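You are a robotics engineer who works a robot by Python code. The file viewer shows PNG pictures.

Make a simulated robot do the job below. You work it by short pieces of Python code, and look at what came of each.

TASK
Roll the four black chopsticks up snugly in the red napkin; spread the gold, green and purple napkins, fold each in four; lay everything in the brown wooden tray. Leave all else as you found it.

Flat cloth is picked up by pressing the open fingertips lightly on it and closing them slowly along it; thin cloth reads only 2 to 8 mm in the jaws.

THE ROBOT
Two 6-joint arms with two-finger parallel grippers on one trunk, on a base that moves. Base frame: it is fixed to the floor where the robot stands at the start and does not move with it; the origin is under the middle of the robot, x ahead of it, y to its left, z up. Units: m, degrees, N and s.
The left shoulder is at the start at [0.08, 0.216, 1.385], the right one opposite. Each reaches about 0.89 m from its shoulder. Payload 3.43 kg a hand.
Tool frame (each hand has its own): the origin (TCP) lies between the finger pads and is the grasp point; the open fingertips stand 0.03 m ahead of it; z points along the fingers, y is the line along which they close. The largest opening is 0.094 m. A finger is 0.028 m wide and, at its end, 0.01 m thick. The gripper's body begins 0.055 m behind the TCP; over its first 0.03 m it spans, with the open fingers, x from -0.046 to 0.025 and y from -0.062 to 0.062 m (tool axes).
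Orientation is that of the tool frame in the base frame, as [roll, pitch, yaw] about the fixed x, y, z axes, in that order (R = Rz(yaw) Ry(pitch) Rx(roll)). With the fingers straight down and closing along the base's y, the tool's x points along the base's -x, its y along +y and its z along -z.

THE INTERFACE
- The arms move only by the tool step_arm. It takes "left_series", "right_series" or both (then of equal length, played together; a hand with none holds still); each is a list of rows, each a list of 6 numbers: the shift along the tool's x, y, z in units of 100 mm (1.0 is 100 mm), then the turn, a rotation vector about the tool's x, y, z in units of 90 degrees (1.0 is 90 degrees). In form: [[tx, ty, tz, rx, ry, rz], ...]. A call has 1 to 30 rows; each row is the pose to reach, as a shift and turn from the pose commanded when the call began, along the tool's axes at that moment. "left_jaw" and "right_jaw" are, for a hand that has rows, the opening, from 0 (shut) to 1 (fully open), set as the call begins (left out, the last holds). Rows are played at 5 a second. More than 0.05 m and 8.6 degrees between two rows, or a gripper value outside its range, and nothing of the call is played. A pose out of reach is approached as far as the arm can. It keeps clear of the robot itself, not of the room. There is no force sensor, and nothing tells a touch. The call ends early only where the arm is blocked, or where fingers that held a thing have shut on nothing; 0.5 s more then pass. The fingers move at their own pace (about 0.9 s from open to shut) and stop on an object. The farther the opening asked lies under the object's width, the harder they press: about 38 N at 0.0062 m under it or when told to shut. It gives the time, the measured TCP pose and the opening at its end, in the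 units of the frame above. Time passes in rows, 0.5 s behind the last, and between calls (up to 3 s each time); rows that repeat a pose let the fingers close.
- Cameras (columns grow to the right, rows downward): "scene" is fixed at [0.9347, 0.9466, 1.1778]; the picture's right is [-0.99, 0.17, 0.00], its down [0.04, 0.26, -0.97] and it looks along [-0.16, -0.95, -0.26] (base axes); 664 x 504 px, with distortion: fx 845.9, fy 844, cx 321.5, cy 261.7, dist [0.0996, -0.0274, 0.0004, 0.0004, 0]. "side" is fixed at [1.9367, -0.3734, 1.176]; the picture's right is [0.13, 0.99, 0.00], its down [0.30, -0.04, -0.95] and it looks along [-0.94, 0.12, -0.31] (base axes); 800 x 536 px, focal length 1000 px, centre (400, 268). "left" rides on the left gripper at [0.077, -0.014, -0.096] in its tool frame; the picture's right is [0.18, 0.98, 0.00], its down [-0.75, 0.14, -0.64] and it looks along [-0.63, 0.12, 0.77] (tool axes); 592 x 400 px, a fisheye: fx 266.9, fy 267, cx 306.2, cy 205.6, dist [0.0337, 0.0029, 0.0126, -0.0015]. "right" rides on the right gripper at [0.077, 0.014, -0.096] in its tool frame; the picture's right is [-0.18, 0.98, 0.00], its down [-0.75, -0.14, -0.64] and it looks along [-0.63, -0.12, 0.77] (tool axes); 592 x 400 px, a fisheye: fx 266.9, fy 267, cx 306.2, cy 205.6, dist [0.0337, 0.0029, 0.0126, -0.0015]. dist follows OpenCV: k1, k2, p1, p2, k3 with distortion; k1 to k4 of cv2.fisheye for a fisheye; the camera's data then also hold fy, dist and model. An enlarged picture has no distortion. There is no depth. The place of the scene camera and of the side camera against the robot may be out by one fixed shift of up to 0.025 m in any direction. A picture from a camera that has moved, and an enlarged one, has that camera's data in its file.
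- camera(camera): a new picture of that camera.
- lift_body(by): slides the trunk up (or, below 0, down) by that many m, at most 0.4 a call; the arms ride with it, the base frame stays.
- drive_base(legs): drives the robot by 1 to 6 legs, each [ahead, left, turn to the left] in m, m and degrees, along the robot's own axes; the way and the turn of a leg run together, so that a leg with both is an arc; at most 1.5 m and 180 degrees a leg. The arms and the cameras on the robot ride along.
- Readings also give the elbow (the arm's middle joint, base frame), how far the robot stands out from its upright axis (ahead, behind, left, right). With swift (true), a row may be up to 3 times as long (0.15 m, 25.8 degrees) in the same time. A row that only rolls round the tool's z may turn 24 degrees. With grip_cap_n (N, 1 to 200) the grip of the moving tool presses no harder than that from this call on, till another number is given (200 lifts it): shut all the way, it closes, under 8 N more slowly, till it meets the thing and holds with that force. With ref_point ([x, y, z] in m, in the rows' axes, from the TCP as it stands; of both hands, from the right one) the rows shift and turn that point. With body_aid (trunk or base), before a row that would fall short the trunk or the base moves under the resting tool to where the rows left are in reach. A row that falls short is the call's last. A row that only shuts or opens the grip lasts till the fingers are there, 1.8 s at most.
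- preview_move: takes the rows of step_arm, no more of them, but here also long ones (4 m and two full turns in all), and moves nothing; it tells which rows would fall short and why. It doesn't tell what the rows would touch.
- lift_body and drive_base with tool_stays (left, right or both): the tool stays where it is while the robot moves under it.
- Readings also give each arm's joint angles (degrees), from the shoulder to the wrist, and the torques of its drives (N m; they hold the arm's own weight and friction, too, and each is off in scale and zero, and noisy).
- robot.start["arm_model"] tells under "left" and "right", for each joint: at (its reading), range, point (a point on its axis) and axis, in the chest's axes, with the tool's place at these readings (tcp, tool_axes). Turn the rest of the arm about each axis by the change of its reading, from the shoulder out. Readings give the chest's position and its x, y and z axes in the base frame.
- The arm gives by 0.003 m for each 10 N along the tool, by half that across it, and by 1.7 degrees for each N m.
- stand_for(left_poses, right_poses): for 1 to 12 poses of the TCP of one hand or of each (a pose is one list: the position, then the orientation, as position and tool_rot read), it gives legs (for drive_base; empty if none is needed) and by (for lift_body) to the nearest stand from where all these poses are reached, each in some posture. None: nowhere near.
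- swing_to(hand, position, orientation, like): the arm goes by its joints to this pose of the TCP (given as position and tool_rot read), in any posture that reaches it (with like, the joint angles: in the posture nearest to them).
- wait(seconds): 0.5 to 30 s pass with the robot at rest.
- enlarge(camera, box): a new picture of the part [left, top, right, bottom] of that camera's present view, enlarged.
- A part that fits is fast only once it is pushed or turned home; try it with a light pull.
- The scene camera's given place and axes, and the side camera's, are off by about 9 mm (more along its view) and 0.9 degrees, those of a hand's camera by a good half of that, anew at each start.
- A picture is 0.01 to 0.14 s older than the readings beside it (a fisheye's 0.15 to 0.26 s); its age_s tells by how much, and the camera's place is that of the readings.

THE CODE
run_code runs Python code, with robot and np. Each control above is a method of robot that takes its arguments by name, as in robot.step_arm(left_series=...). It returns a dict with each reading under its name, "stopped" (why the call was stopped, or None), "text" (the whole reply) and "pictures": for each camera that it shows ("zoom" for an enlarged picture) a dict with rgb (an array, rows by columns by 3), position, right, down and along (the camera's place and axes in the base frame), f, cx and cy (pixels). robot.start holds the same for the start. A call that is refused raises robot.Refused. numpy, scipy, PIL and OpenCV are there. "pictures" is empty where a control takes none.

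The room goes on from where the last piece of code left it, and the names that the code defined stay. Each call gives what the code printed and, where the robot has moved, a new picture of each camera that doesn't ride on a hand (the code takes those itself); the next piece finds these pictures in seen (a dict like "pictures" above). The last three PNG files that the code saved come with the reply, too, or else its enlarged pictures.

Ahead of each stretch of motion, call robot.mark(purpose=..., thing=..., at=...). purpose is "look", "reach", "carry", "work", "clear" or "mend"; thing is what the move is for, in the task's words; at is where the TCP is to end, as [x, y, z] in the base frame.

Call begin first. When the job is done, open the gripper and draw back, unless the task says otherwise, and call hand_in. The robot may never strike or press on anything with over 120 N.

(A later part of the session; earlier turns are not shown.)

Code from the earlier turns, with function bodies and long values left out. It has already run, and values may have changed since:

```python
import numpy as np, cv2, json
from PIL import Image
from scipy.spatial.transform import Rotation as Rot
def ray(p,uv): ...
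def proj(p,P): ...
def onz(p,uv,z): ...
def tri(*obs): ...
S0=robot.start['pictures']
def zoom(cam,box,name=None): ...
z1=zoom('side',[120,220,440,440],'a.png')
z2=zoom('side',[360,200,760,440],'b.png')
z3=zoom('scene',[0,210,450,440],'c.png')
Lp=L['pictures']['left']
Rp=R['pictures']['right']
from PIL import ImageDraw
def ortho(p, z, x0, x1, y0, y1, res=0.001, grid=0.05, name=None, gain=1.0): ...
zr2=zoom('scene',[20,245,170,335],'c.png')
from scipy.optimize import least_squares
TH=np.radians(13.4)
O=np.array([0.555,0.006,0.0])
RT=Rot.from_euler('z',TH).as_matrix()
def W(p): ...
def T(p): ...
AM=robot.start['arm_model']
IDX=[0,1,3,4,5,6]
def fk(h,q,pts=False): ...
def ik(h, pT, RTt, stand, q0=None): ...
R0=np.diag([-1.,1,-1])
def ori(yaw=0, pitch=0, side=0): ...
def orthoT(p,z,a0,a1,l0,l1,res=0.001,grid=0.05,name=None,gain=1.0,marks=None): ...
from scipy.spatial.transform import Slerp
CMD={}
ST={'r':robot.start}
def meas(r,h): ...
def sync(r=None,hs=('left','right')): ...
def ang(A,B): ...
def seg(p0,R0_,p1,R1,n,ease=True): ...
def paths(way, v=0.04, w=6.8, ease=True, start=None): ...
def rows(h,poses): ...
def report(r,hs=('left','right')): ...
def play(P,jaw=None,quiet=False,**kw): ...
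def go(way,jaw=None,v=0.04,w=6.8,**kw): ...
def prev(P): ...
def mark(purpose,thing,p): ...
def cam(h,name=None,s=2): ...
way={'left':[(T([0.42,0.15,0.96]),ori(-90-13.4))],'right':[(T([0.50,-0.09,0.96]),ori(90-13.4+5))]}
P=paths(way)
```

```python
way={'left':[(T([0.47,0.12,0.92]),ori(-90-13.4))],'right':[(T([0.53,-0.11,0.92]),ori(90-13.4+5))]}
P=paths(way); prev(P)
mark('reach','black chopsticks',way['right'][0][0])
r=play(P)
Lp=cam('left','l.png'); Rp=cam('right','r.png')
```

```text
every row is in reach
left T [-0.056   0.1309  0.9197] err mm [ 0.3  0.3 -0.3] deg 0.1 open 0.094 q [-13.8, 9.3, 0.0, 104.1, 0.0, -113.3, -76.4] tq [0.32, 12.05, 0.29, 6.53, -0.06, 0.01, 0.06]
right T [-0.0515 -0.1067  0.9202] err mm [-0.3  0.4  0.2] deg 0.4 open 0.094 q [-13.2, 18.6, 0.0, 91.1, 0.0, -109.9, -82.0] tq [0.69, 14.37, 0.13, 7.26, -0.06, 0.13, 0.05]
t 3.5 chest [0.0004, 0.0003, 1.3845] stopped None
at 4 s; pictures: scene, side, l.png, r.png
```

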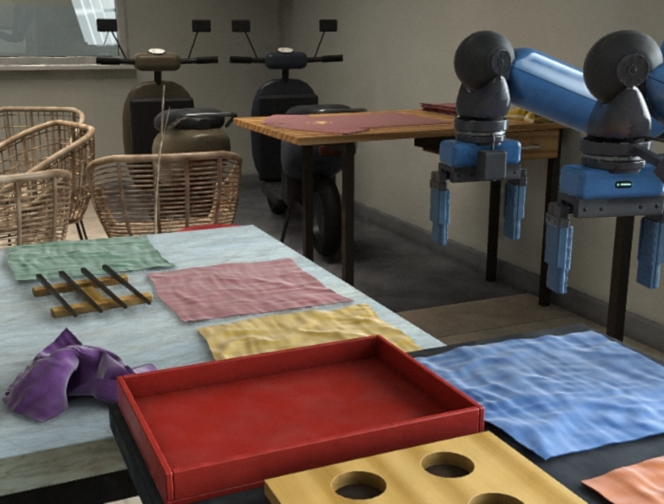

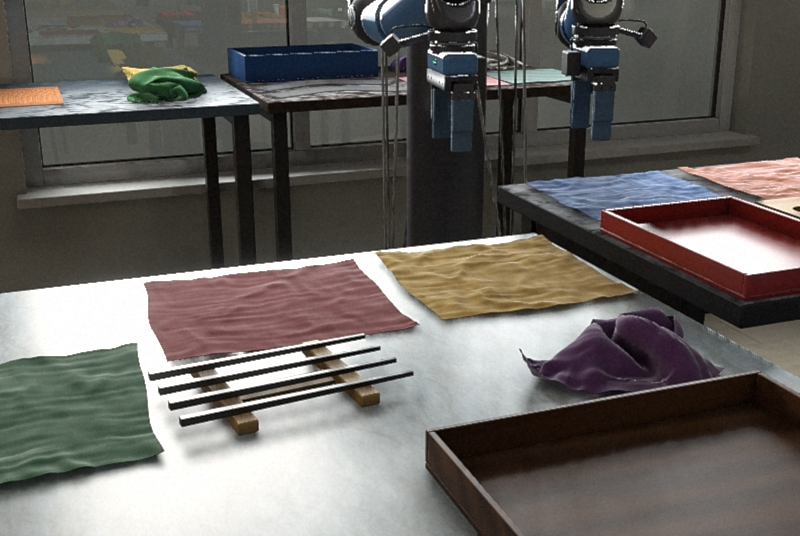

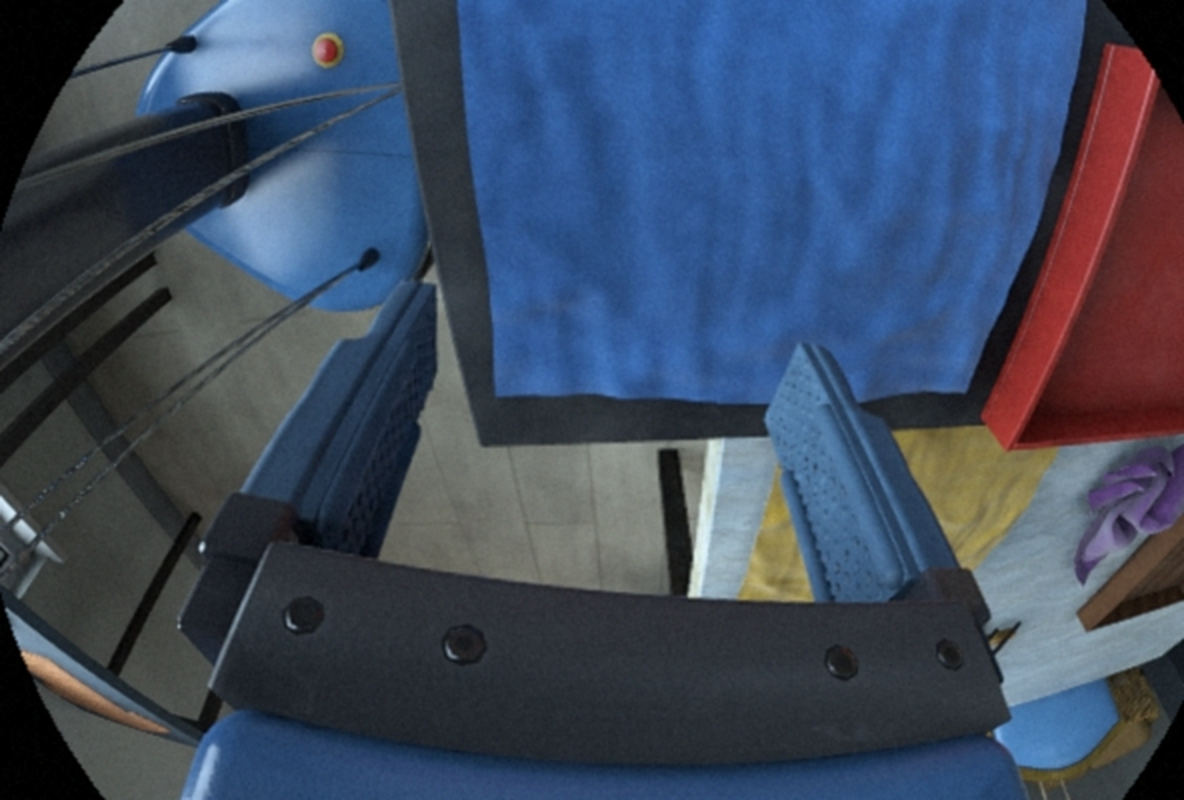

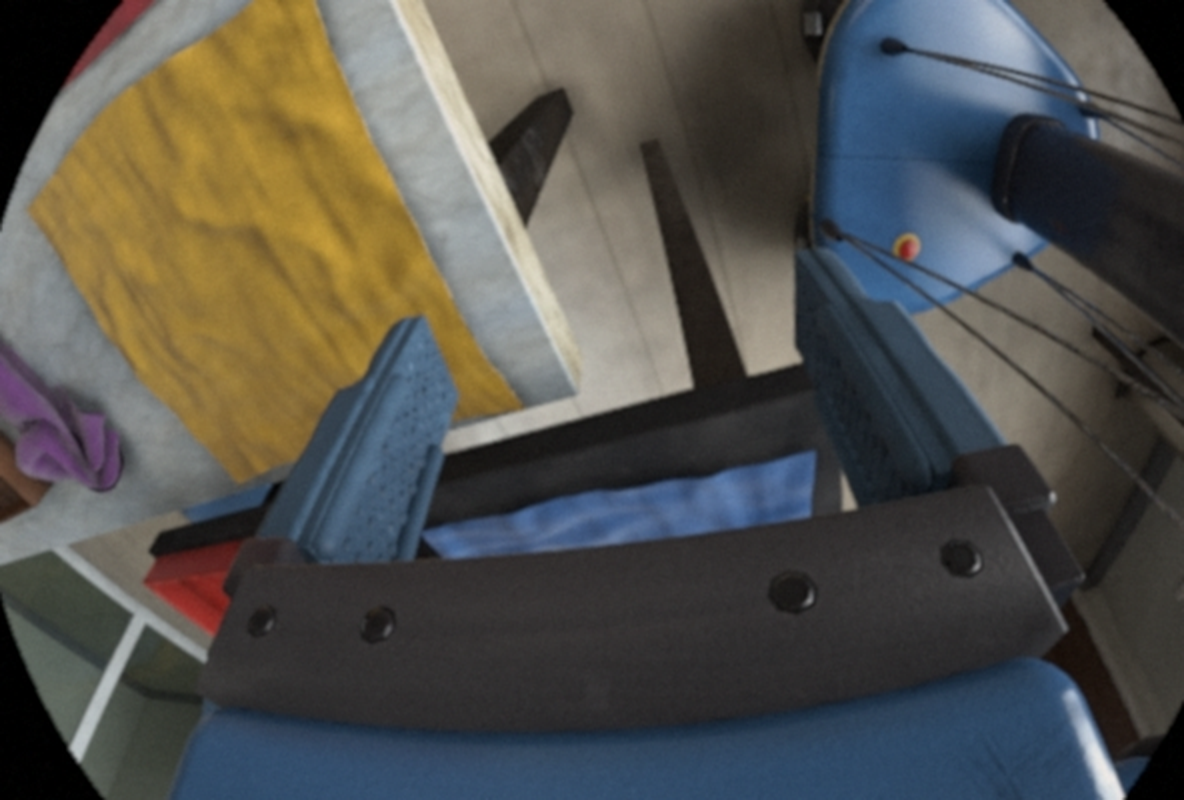

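```python
h2=lambda u,v:(u/2,v/2)
print('anchor FR',tri((Lp,h2(368,257)),(Rp,h2(890,46))))
print('estop',tri((Lp,h2(327,50)),(Rp,h2(906,247))))
print('anchor rear-left',tri((Lp,h2(184,44)),(Rp,h2(1020,260))))
zb=0.27
print('outline R',onz(Rp,[h2(819,160),h2(825,50),h2(850,2),h2(810,225),h2(915,312),h2(1098,130),h2(1010,2),h2(828,229),h2(992,170)],zb))
print('outline L',onz(Lp,[h2(345,310),h2(425,240),h2(185,230),h2(137,105),h2(220,2),h2(248,145)],zb))
print('wheel',onz(Rp,[h2(803,25)],0.08))
print('gold nl corner',T(onz(Rp,[h2(523,406)],0.775)),'table corner',T(onz(Rp,[h2(578,395)],0.772)))
ortho(Rp,0.25,-0.4,0.7,-0.5,0.5,res=0.0015,grid=0.1,name='a.png',gain=1.5)
ortho(Lp,0.25,-0.4,0.7,-0.5,0.5,res=0.0015,grid=0.1,name='b.png',gain=1.5)
```

```text
anchor FR (array([ 0.1392, -0.1698,  0.2716]), [0.0052, 0.0052])
estop (array([0.0708, 0.1427, 0.2617]), [0.0011, 0.0011])
anchor rear-left (array([-0.1752,  0.1615,  0.2657]), [0.0014, 0.0014])
outline R [[ 0.2418 -0.0004  0.27  ]
 [ 0.24   -0.1573  0.27  ]
 [ 0.206  -0.2246  0.27  ]
 [ 0.2485  0.1009  0.27  ]
 [ 0.0324  0.2623  0.27  ]
 [-0.2736 -0.0876  0.27  ]
 [-0.0477 -0.2561  0.27  ]
 [ 0.2185  0.1079  0.27  ]
 [-0.061   0.0019  0.27  ]]
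outline L [[ 0.0826 -0.2762  0.27  ]
 [ 0.2288 -0.1334  0.27  ]
 [-0.2272 -0.1468  0.27  ]
 [-0.2866  0.0728  0.27  ]
 [-0.1022  0.2178  0.27  ]
 [-0.0676  0.0025  0.27  ]]
wheel [[ 0.2077 -0.1905  0.08  ]]
gold nl corner [[ 0.0361 -0.0094  0.775 ]] table corner [[ 0.0033 -0.0043  0.772 ]]
at 4 s; pictures: a.png, b.png
```

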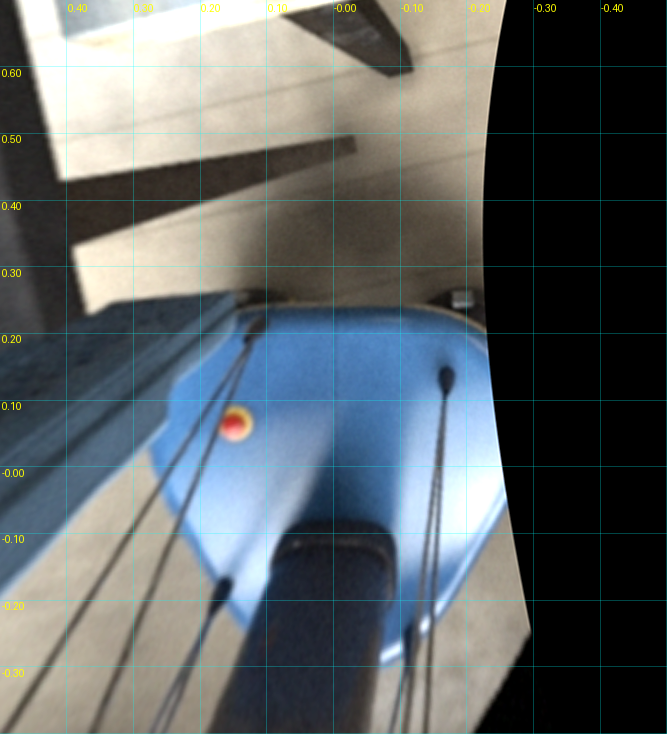

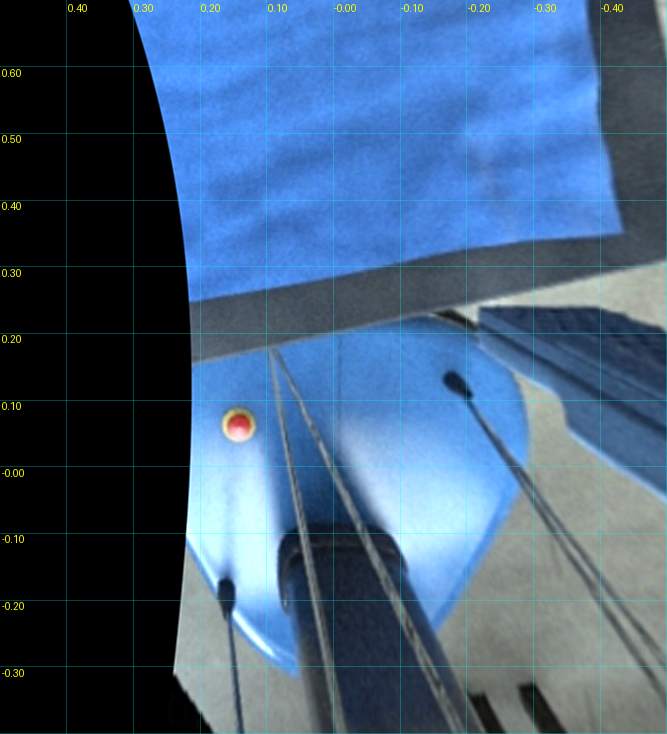

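```python
def plane(p,a,b):
    d=ray(p,[a,b]); n=np.cross(d[0],d[1]); n/=np.linalg.norm(n); return n,n@p['position']
def line_at(pl1,pl2,z):
    A=np.array([pl1[0],pl2[0],[0,0,1]]); return np.linalg.solve(A,[pl1[1],pl2[1],z])
Sd=seen['side']
pS=plane(Sd,(465,2),(495,180))
for a,b in [((850,240),(1150,405)),((850,243),(1150,490))]:
    for c,d in [((380,90),(40,180)),((380,100),(40,325))]:
        print([line_at(plane(Rp,h2(*a),h2(*b)),plane(Lp,h2(*c),h2(*d)),z).round(3) for z in (0.3,0.77,1.2)])
pS2=plane(Sd,(383,60),(386,240)); pS3=plane(Sd,(396,60),(391,240))
for s in (pS2,pS3):
    print('FR',[line_at(s,plane(Rp,h2(900,48),h2(1150,110)),z).round(3) for z in (0.3,0.77,1.2)],[line_at(plane(Lp,h2(360,262),h2(60,510)),plane(Rp,h2(900,48),h2(1150,110)),z).round(3) for z in (0.3,0.77,1.2)])
```

```text
[array([0.22 , 0.103, 0.3  ]), array([-0.006,  0.094,  0.77 ]), array([-0.214,  0.086,  1.2  ])]
[array([0.217, 0.104, 0.3  ]), array([0.122, 0.039, 0.77 ]), array([ 0.036, -0.021,  1.2  ])]
[array([0.219, 0.102, 0.3  ]), array([0.094, 0.112, 0.77 ]), array([-0.021,  0.122,  1.2  ])]
[array([0.217, 0.104, 0.3  ]), array([0.172, 0.064, 0.77 ]), array([0.132, 0.027, 1.2  ])]
FR [array([ 0.215, -0.172,  0.3  ]), array([ 0.095, -0.165,  0.77 ]), array([-0.016, -0.157,  1.2  ])] [array([ 0.131, -0.168,  0.3  ]), array([ 0.031, -0.161,  0.77 ]), array([-0.062, -0.155,  1.2  ])]
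FR [array([ 0.129, -0.168,  0.3  ]), array([ 0.302, -0.176,  0.77 ]), array([ 0.46 , -0.183,  1.2  ])] [array([ 0.131, -0.168,  0.3  ]), array([ 0.031, -0.161,  0.77 ]), array([-0.062, -0.155,  1.2  ])]
at 4 s; pictures: none, as the robot has not moved
```

```python
def stand_now(r=None):
    r=r or ST['r']; x,y,hd=r['robot x, y, heading']; t=T([x,y,0]); return t[0],t[1],hd-13.4,r['chest position'][2]
def leg(frm,to):
    d=np.array(to[:2])-np.array(frm[:2]); th=np.radians(to[2]-frm[2]); h0=np.radians(frm[2])+th/2
    b=np.array([[np.cos(h0),np.sin(h0)],[-np.sin(h0),np.cos(h0)]])@d
    if abs(th)>1e-6: b*= (th/2)/np.sin(th/2)
    return [float(b[0]),float(b[1]),float(to[2]-frm[2])]
def drive(*tos,**kw):
    s=stand_now(); legs=[]
    for t in tos: legs.append(leg(s,t)); s=t
    r=robot.drive_base(legs=legs,**kw); ST['r']=r; sync(r)
    print('legs',np.round(legs,3),'stand',np.round(stand_now(),4),'stopped',r['stopped']); return r
mark('reach','black chopsticks',(0.34,-0.547,0.92))
r=drive((-0.40,-0.437,0))
r=drive((-0.19,-0.437,0)); report(r)
Lp=cam('left','l.png'); Rp=cam('right','r.png')
```

```text
legs [[ 0.205 -0.542 13.3  ]] stand [-0.4047 -0.4458  0.3     1.3845] stopped None
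legs [[ 0.215  0.008 -0.3  ]] stand [-0.1848 -0.4381 -0.5     1.3846] stopped None
left T [ 0.2811 -0.3197  0.9205] err mm [0. 0. 0.] deg 0.0 open 0.094 q [-13.8, 9.2, 0.0, 104.2, 0.0, -113.3, -76.2] tq [0.48, 12.22, 0.32, 6.89, -0.06, 0.08, 0.01]
right T [ 0.3393 -0.5499  0.9208] err mm [0. 0. 0.] deg 0.0 open 0.094 q [-13.2, 18.7, 0.0, 91.1, 0.0, -109.9, -81.9] tq [0.27, 14.42, -0.06, 7.42, -0.15, 0.11, 0.07]
t 9.8 chest [0.4713, -0.4618, 1.3846] stopped None
at 10 s; pictures: scene, side, l.png, r.png
```

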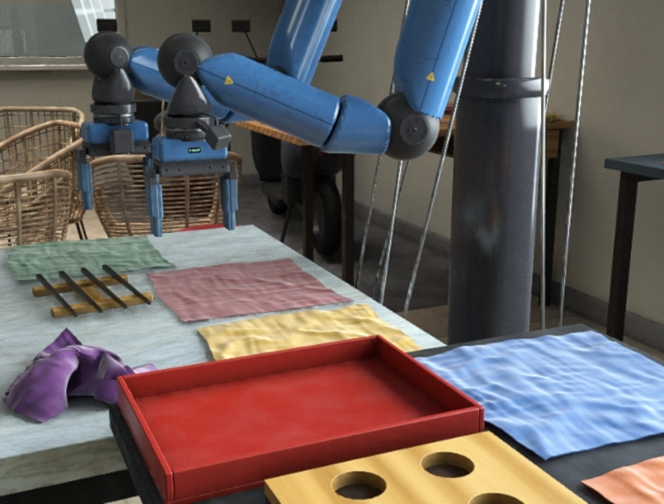

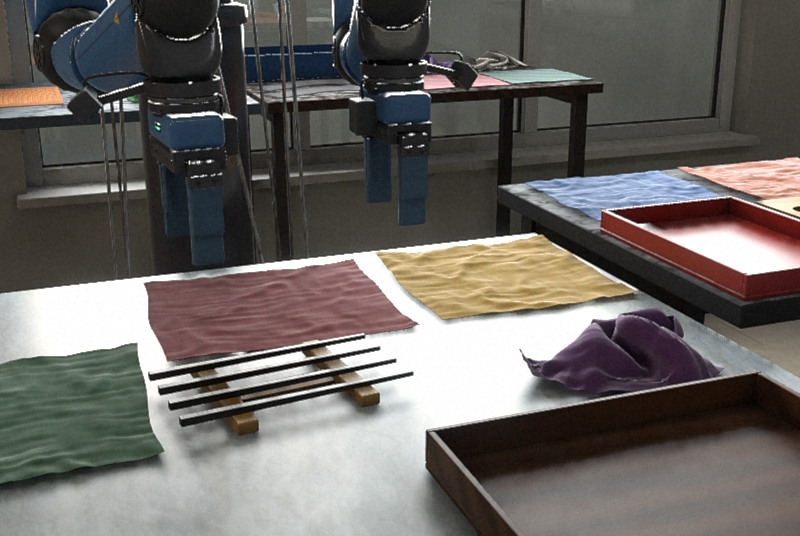

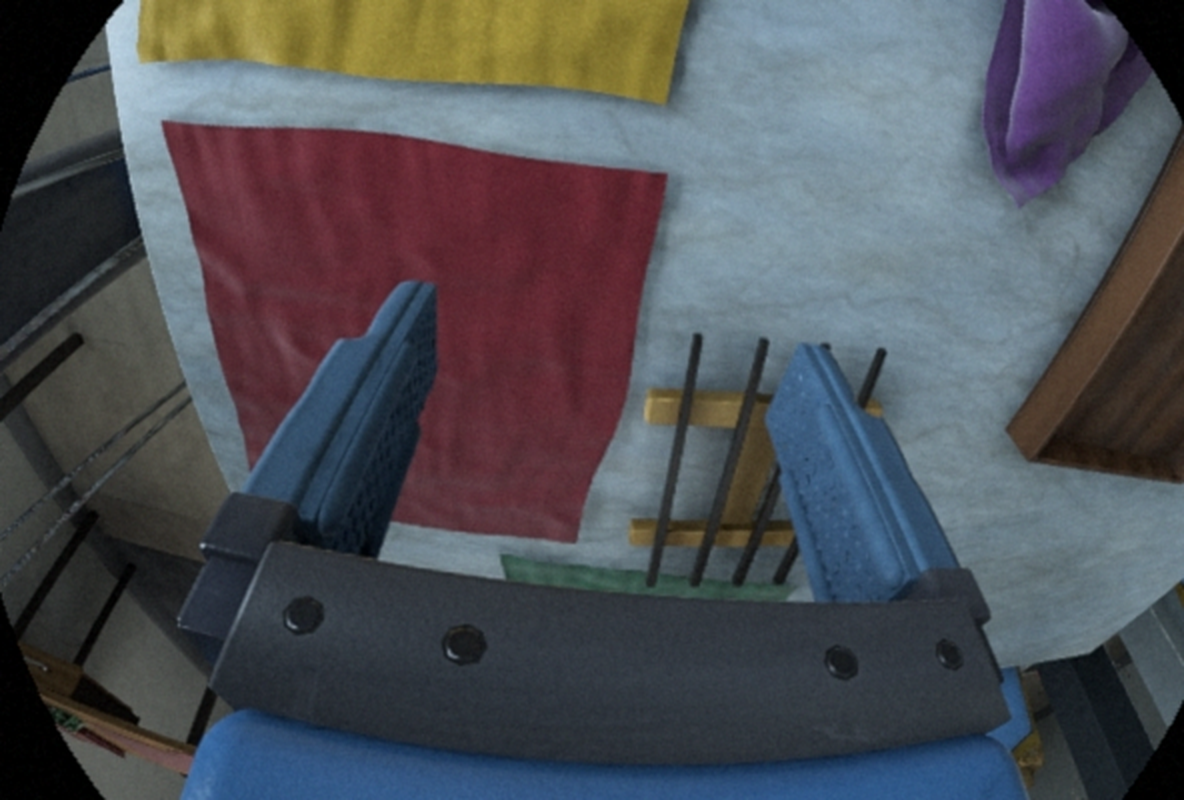

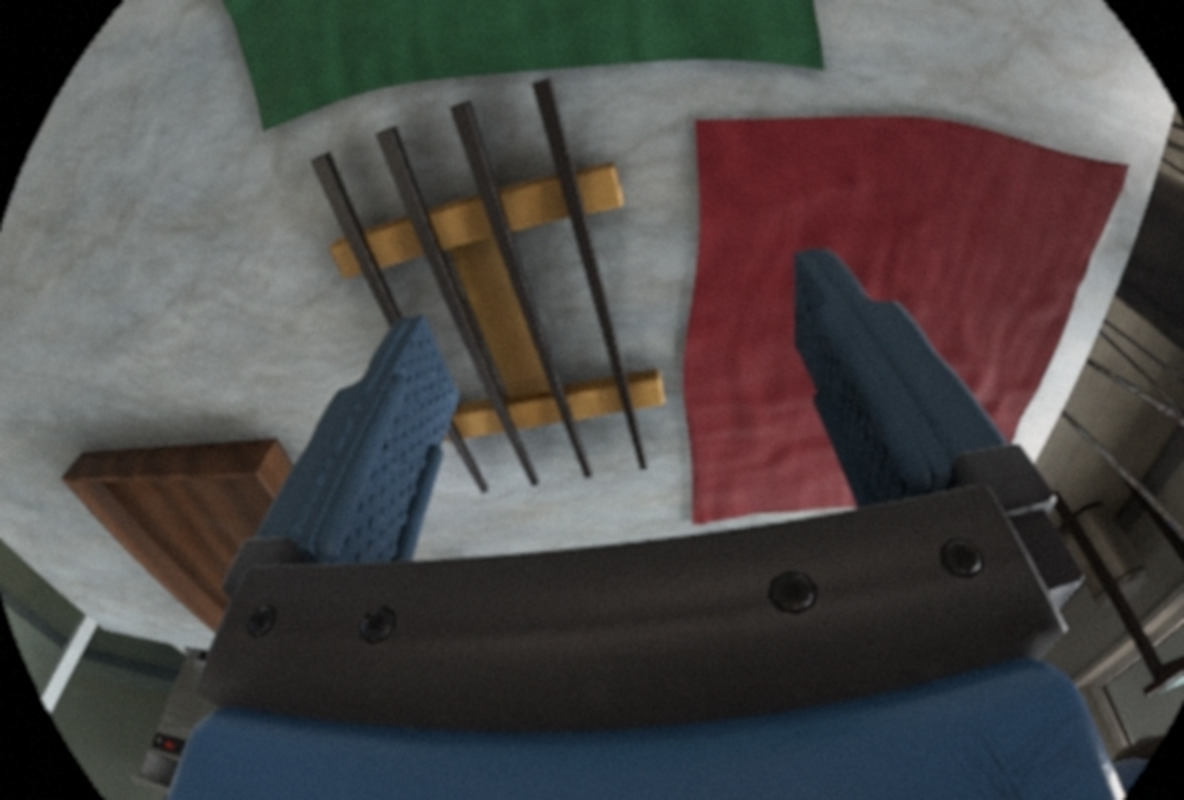

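```python
L1,R1=Lp,Rp
zR=zoom('right',[140,25,380,275],'a.png')
zL=zoom('left',[270,150,460,310],'b.png')
zS=zoom('side',[130,150,450,450],'c.png')
for z in(zR,zL): print({a:(b if a!='rgb' else b.shape) for a,b in z.items()})
```

```text
{'position': array([ 1.0217, -0.5275,  1.0173]), 'right': array([-0.9918, -0.1283,  0.0011]), 'down': array([-0.0976,  0.7597,  0.643 ]), 'along': array([-0.0833,  0.6376, -0.7659]), 'f': 490.0, 'cx': 419.6, 'cy': 444.1, 'age_s': 0.207, 'rgb': (592, 592, 3)}
{'position': array([ 0.8709, -0.1684,  1.0168]), 'right': array([0.918 , 0.3967, 0.0039]), 'down': array([ 0.302 , -0.7051,  0.6415]), 'along': array([ 0.2573, -0.5878, -0.767 ]), 'f': 723.7, 'cx': 103.2, 'cy': 215.1, 'age_s': 0.238, 'rgb': (592, 592, 3)}
at 10 s; pictures: a.png, b.png, c.png
```

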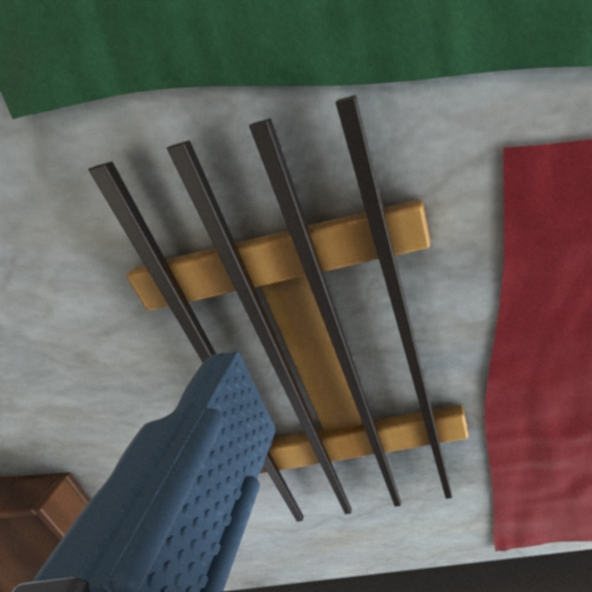

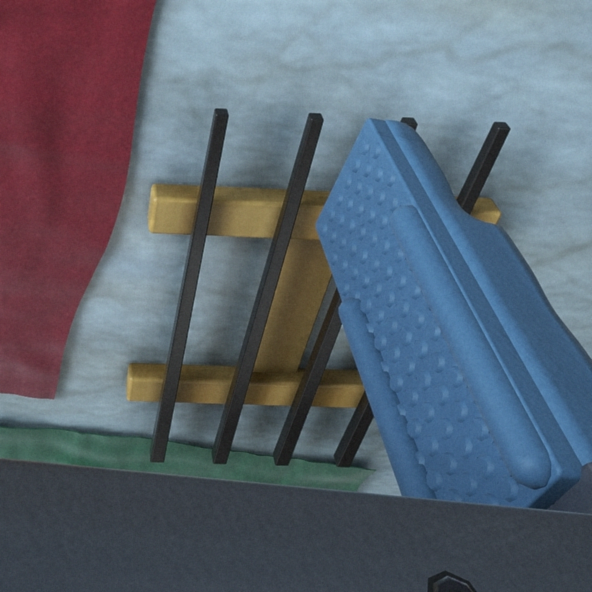

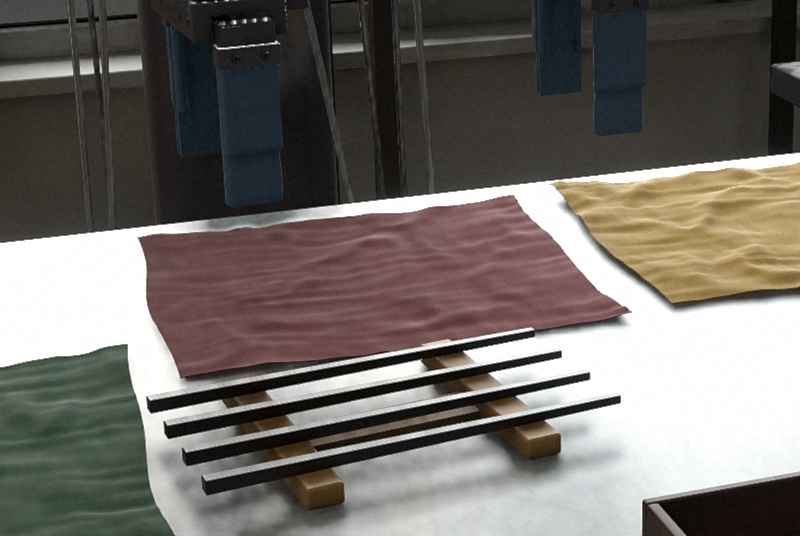

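```python
fR=zoom('right',[180,100,440,240]); fL=zoom('left',[180,110,440,240])
fS=zoom('side',[150,130,450,290]); fC=zoom('scene',[60,150,260,260])
def side_by_side(ims,name):
    Wd=sum(i.shape[1] for i in ims); H=max(i.shape[0] for i in ims); o=np.zeros((H,Wd,3),np.uint8); x=0
    for i in ims: o[:i.shape[0],x:x+i.shape[1]]=i; x+=i.shape[1]
    Image.fromarray(o).save(name)
def tips(h,r=None):
    r=r or ST['r']; p,Q=meas(r,h); o=r[h+'_opening']/2
    return {(sx,sy):W(p+Q@np.array([sx*0.014,sy*o,0.03])) for sx in(1,-1) for sy in (1,-1)}
def drawpts(p,pts,s=2,gain=1.0,col=(255,0,0)):
    I=Image.fromarray(np.clip(p['rgb']*float(gain),0,255).astype(np.uint8)); I=I.resize((int(I.width*s),int(I.height*s)),Image.LANCZOS); d=ImageDraw.Draw(I)
    for u,v in proj(p,pts)*s: d.ellipse([u-2,v-2,u+2,v+2],outline=col)
    return I
allt=list(tips('left').values())+list(tips('right').values())
drawpts(fR,list(tips('right').values()),gain=1.6).save('a.png'); drawpts(fL,list(tips('left').values())).save('b.png')
side_by_side([np.array(drawpts(fS,allt,1,1.6)),np.array(drawpts(fC,allt,1))],'c.png')
for n,p,h in(('fR',fR,'right'),('fL',fL,'left'),('fS',fS,'right'),('fS',fS,'left'),('fC',fC,'right'),('fC',fC,'left')): print(n,h,{k:proj(p,v)[0].round(1).tolist() for k,v in tips(h).items()},p['rgb'].shape)
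```

```text
fR right {(1, 1): [458.5, 221.3], (1, -1): [100.8, 283.5], (-1, 1): [456.7, 315.1], (-1, -1): [138.4, 363.9]} (592, 592, 3)
fL left {(1, 1): [470.2, 273.0], (1, -1): [109.0, 211.9], (-1, 1): [432.9, 354.1], (-1, -1): [111.4, 306.1]} (592, 592, 3)
fS right {(1, 1): [51.3, 376.7], (1, -1): [115.4, 449.6], (-1, 1): [126.0, 367.4], (-1, -1): [196.0, 438.5]} (536, 800, 3)
fS left {(1, 1): [742.3, 332.7], (1, -1): [659.7, 276.3], (-1, 1): [675.2, 339.5], (-1, -1): [596.9, 282.2]} (536, 800, 3)
fC right {(1, 1): [311.5, 273.2], (1, -1): [123.8, 291.7], (-1, 1): [328.6, 283.3], (-1, -1): [138.0, 302.5]} (504, 664, 3)
fC left {(1, 1): [366.9, 396.9], (1, -1): [584.1, 377.0], (-1, 1): [351.8, 382.1], (-1, -1): [565.1, 363.0]} (504, 664, 3)
at 10 s; pictures: a.png, b.png, c.png
```

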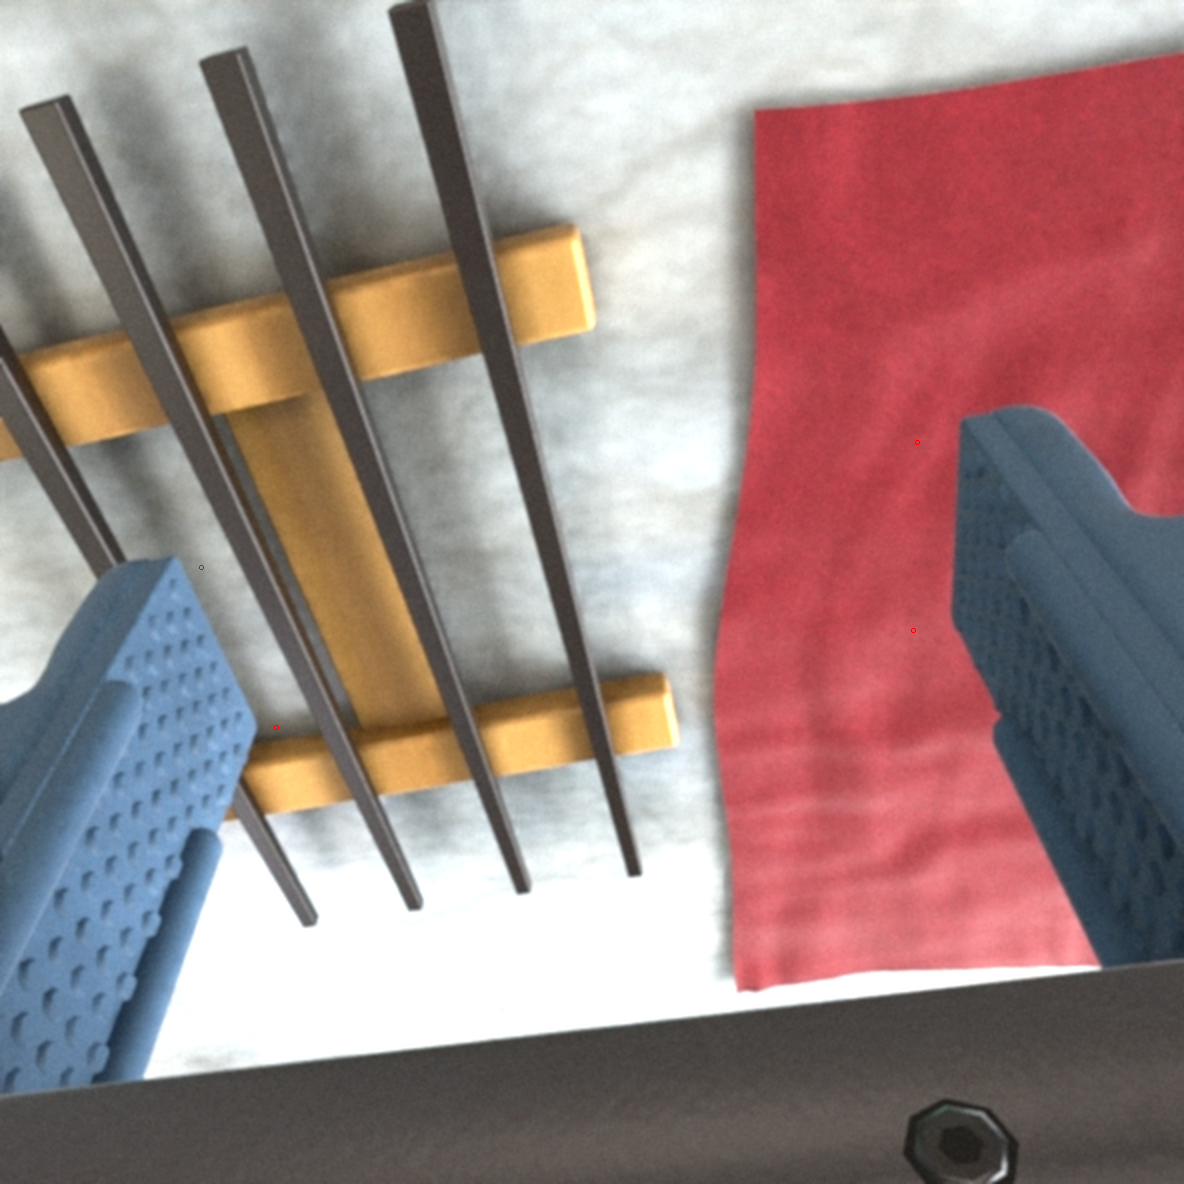

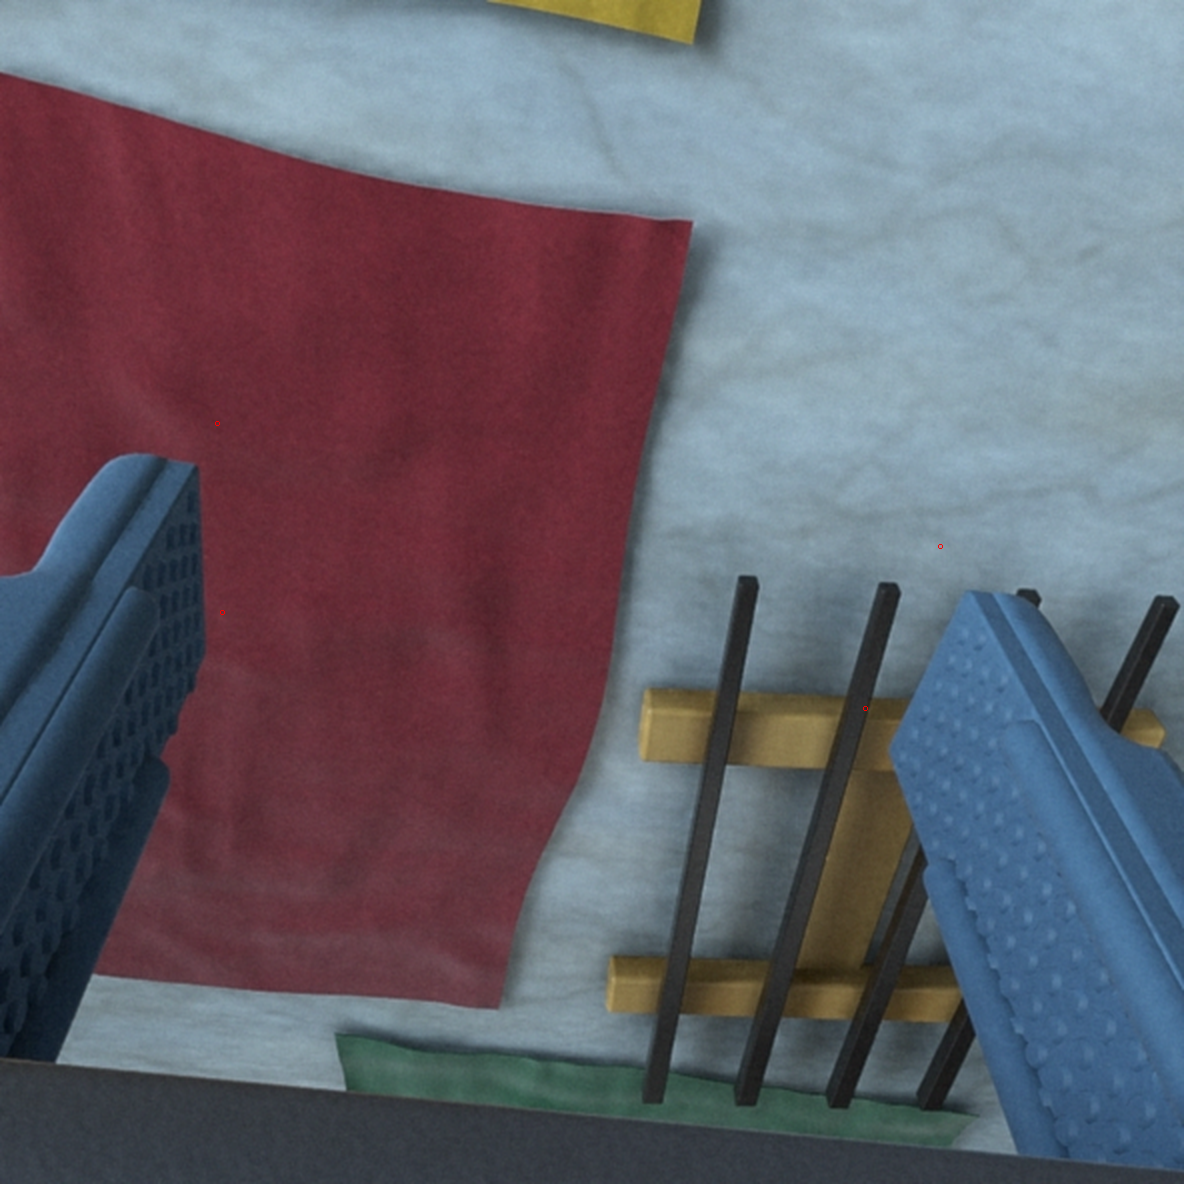

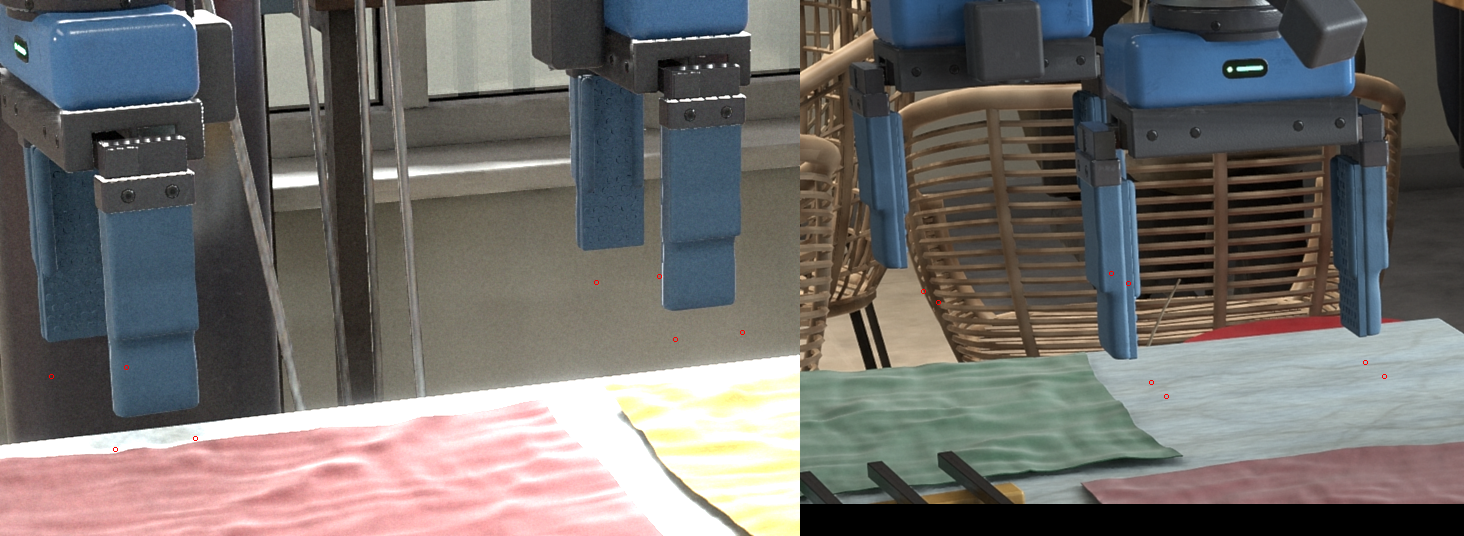

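```python
CAL={k:np.zeros(6) for k in('left','right','side','scene')}
def fix(p,c,x=None):
    x=CAL[c] if x is None else x
    M=np.stack([p['right'],p['down'],p['along']],1); q=dict(p)
    q['position']=p['position']+M@x[:3]; M2=M@Rot.from_rotvec(x[3:]).as_matrix()
    q['right'],q['down'],q['along']=M2.T
    return q
tR=tips('right'); tL=tips('left')
def toolpt(h,v,r=None):
    p,Q=meas(r or ST['r'],h); return W(p+Q@np.array(v))
KNOWN=[('right',fR,h2(961,418),tR[1,1]),('right',fR,h2(174,556),tR[1,-1]),('right',fR,h2(952,613),tR[-1,1]),('right',fR,h2(258,728),tR[-1,-1]),
('left',fL,h2(970,590),tL[1,1]),('left',fL,h2(197,463),tL[1,-1]),('left',fL,h2(890,750),tL[-1,1]),('left',fL,h2(206,657),tL[-1,-1]),
('side',fS,(42,342),tR[1,1]),('side',fS,(643,245),tL[1,-1]),('side',fS,(578,250),tL[-1,-1]),('side',fS,(156,414),toolpt('right',(0,-0.054,0.03))),('side',fS,(699,307),toolpt('left',(0,0.054,0.03))),
('scene',fC,(338,358),tL[1,1]),('scene',fC,(560,336),tL[1,-1]),('scene',fC,(543,323),tL[-1,-1]),('scene',fC,(107,268),tR[-1,-1])]
OBS={}
def ob(c,p,d,s=1):
    for n,uv in d.items(): OBS.setdefault(n,[]).append((c,p,(uv[0]/s,uv[1]/s)))
ob('right',zR,{'c1R':(345,99),'c2R':(259,123),'c3R':(178,145),'c4R':(99,167),'green fl':(13,118)})
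ob('right',fR,{'c1L':(634,876),'c2L':(523,893),'c3L':(415,909),'c4L':(309,925),'red fr':(755,110),'red fl':(737,991)},2)
ob('left',fL,{'c1L':(749,585),'c2L':(891,591),'c3L':(1032,598),'c4L':(1170,604),'c1R':(654,1103),'c2R':(747,1105),'c3R':(839,1107),'c4R':(932,1110),'red fl':(692,221),'red fr':(499,1009),'green nl':(335,1034),'green fl':(977,1116),'gold fr':(694,44)},2)
ob('side',z1,{'c1R':(82,373),'c2R':(105,407),'c3R':(130,443),'c4R':(157,481),'c1L':(606,278),'c2L':(643,306),'c3L':(682,336),'c4L':(723,368),'red nr':(67,153),'red nl':(580,96),'red fl':(741,255),'red fr':(126,344),'green nl':(52,298)})
ob('side',z2,{'gold nr':(29,133),'gold fr':(165,267),'purple tip':(319,325),'tray nr':(133,488)})
ob('side',S0['side'],{'green fl':(164,452)})
ob('scene',zr2,{'c1R':(370,138),'c2R':(276,151),'c3R':(179,165),'c4R':(80,179),'c1L':(571,305),'c2L':(465,323),'c3L':(356,341),'c4L':(245,360),'red fr':(553,180),'purple tip':(204,419)})
ob('scene',z3,{'red nr':(429,154),'red nl':(520,216),'red fl':(268,247),'green nl':(256,164),'gold nr':(542,221),'gold fr':(288,258)})
ob('left',L1,{'red nl':(162,121),'gold nr':(138,62),'purple tip':(1019,208),'tray nr':(1029,461)},2)
ob('right',R1,{'red nr':(1128,166),'green nl':(823,69),'tray nr':(277,440)},2)
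names=list(OBS); cams=list(CAL)
X0=np.array([tri(*[(p,uv) for c,p,uv in OBS[n]])[0] for n in names])
def res(x,show=False):
    C={c:x[6*i:6*i+6] for i,c in enumerate(cams)}; X=x[24:].reshape(-1,3); out=[]
    for c,p,uv,P in KNOWN:
        e=proj(fix(p,c,C[c]),P)[0]-uv; out+=list(e/2.0)
        if show: print('known',c,e.round(1))
    for n,P in zip(names,X):
        es=[]
        for c,p,uv in OBS[n]:
            e=proj(fix(p,c,C[c]),P)[0]-uv; out+=list(e/1.2); es.append(round(float(np.hypot(*e)),1))
        if show: print(n,T(P).round(4),es)
    for c in cams:
        sp,sr=(0.004,0.008) if c in('left','right') else (0.015,0.015)
        out+=list(C[c][:3]/sp)+list(C[c][3:]/sr)
    return np.array(out)
s=least_squares(res,np.r_[np.zeros(24),X0.ravel()],loss='soft_l1',x_scale=0.01)
res(s.x,True)
for i,c in enumerate(cams): CAL[c]=s.x[6*i:6*i+6].copy(); print(c,CAL[c][:3]*1000,np.degrees(CAL[c][3:]))
PT={n:T(P) for n,P in zip(names,s.x[24:].reshape(-1,3))}
```

```text
known right [-0.7 -2. ]
known right [ 0.7 -2.4]
known right [-1.2  3.9]
known right [ 0.7 -0.7]
known left [-2.6 -2.4]
known left [0.2 0.1]
known left [-2.7  1.3]
known left [-0.3  0.9]
known side [2.5 0.8]
known side [2.6 0. ]
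known side [5.5 0.8]
known side [-0.9 -1.7]
known side [ 2.4 -0.6]
known scene [ 0.7 -1.1]
known scene [-1.5  0.3]
known scene [-3.9 -0.2]
known scene [-1.3 -1.9]
c1R [ 0.3621 -0.6028  0.7786] [0.7, 0.5, 0.7, 0.4]
c2R [ 0.3974 -0.5988  0.7786] [0.1, 0.7, 0.2, 0.4]
c3R [ 0.4327 -0.5949  0.7785] [1.0, 0.9, 0.2, 0.5]
c4R [ 0.4682 -0.5907  0.7786] [0.6, 1.6, 0.6, 0.5]
green fl [ 0.5008 -0.6101  0.7664] [0.7, 1.0, 1.1]
c1L [ 0.3371 -0.3759  0.7764] [0.3, 1.7, 0.2, 0.6]
c2L [ 0.3726 -0.3719  0.7763] [0.3, 1.5, 0.3, 0.5]
c3L [ 0.4081 -0.368   0.7762] [0.2, 0.8, 0.4, 0.2]
c4L [ 0.4434 -0.364   0.776 ] [1.1, 0.3, 0.5, 0.5]
red fr [ 0.2992 -0.5773  0.7615] [0.7, 0.4, 0.9, 0.2]
red fl [ 0.3042 -0.2991  0.7646] [0.1, 0.6, 0.4, 2.8]
green nl [ 0.2403 -0.5999  0.7634] [0.9, 0.3, 0.6, 0.7]
gold fr [ 0.2968 -0.2685  0.7637] [0.3, 0.2, 0.9]
red nr [ 0.0342 -0.5665  0.7612] [0.3, 0.3, 1.2]
red nl [ 0.0449 -0.2892  0.764 ] [0.6, 0.7, 0.5]
gold nr [ 0.0365 -0.2568  0.7676] [0.6, 0.4, 0.7]
purple tip [ 0.4684 -0.2616  0.7936] [0.0, 0.0, 0.1]
tray nr [ 0.5907 -0.4109  0.7918] [0.1, 4.3, 16.4]
left [-0.9858 -5.5779  8.2761] [0.4589 0.2086 0.4088]
right [-1.4252 -0.5719 11.8206] [-0.1559  0.2041 -0.0006]
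side [ -2.4382  10.675  -11.8894] [-0.167   0.4149  0.1893]
scene [-3.1605 10.7289 11.7956] [-0.3283  0.5917  0.3255]
at 10 s; pictures: none, as the robot has not moved
```

```python
_cam=cam; _zoom=zoom
def cam(h,name=None,s=2): return fix(_cam(h,name,s),h)
def zoom(c,box,name=None): return fix(_zoom(c,box,name),c)
def triT(*o):
    X,e=tri(*o); return T(X).round(4),e
def onT(p,uv,z): return T(onz(p,uv,z)).round(4)
zr3=zoom('scene',[55,265,135,320],'a.png')
zs3=zoom('side',[220,350,390,440],'b.png')
zp3=zoom('left',[480,0,592,112]); Image.fromarray(zp3['rgb']).resize((1000,1000),Image.LANCZOS).save('c.png')
fRc=fix(fR,'right'); fLc=fix(fL,'left')
print('bar corner R near',triT((fRc,h2(575,226)),(fLc,h2(612,1010))),triT((fRc,h2(665,676)),(fLc,h2(645,760))))
```

```text
bar corner R near (array([ 0.3377, -0.5616,  0.7686]), [0.0008, 0.0008]) (array([ 0.3245, -0.4444,  0.7669]), [0.0008, 0.0008])
at 10 s; pictures: a.png, b.png, c.png
```

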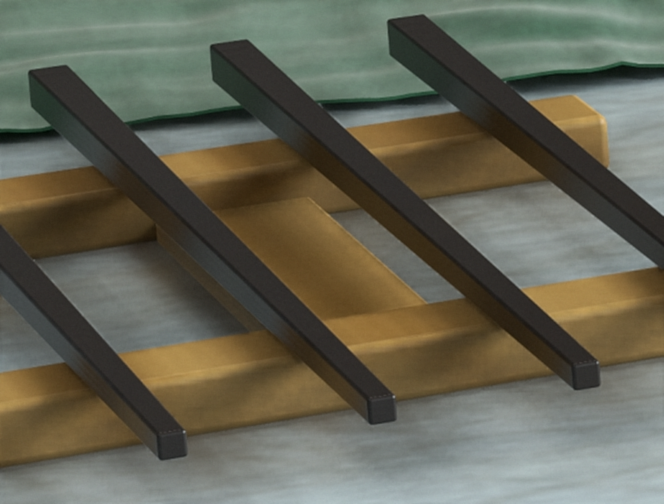

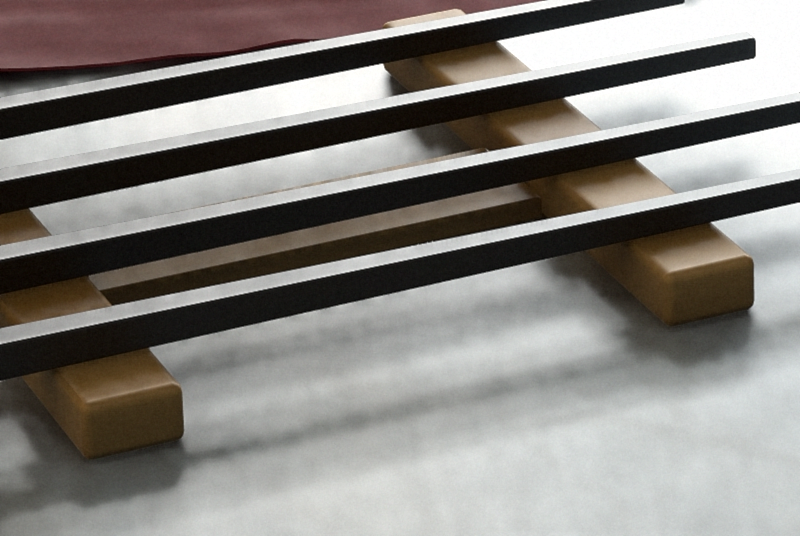

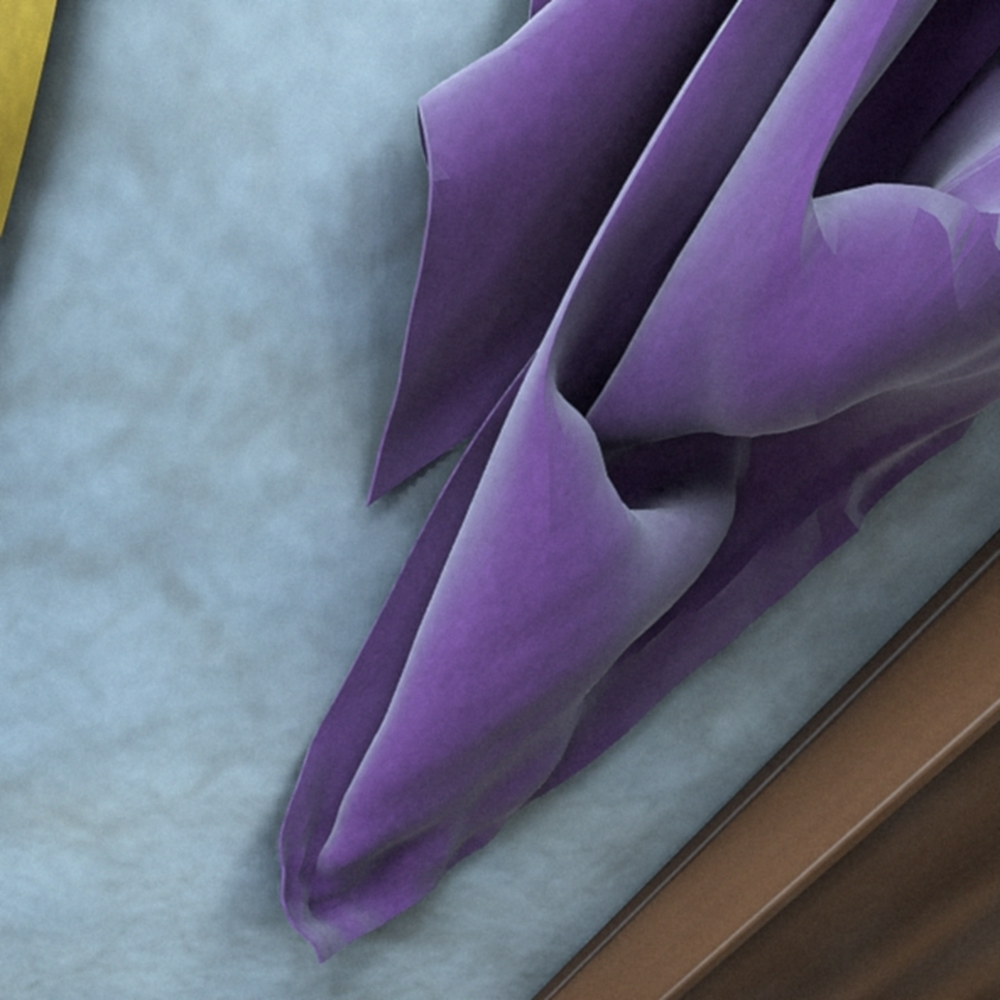

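```python
def oriR(h,tilt=0,yaw=0):
    return Rot.from_euler('z',yaw,degrees=True).as_matrix()@ori(90 if h=='right' else -90,tilt)
def tcp_from(pt,Q,v): return np.asarray(pt,float)-Q@np.asarray(v,float)
u=np.array([np.cos(np.radians(6.25)),np.sin(np.radians(6.25)),0]); c1=np.array([0.3507,-0.4993,0])
def chp(s,z,tilt):
    Q=oriR('right',tilt,6.25); return (tcp_from(c1+u*s+[0,0,z],Q,(0,0.047,0.03)),Q)
way={'right':[chp(-0.012,0.80,10)+(3,),chp(-0.012,0.778,10)+(1,),chp(-0.012,0.7695,10)+(1,)]}
P=paths(way); prev(P)
mark('reach','black chopsticks',way['right'][-1][0])
r=play(P)
zz=zoom('right',[150,80,450,290],'a.png'); zoom('scene',[20,200,170,335],'b.png'); zoom('side',[170,280,420,450],'c.png')
```

```text
every row is in reach
right T [ 0.3807 -0.4963  0.8063] err mm [ 1.1 -0.2 -0.9] deg 0.1 open 0.094 q [-19.0, 21.0, 0.0, 66.5, -2.2, -77.7, -77.4] tq [0.13, 15.41, 0.01, 7.19, -0.14, 0.37, 0.05]
t 11.2 chest [0.4731, -0.4616, 1.3845] stopped None
at 11 s; pictures: scene, side, a.png, b.png, c.png
```

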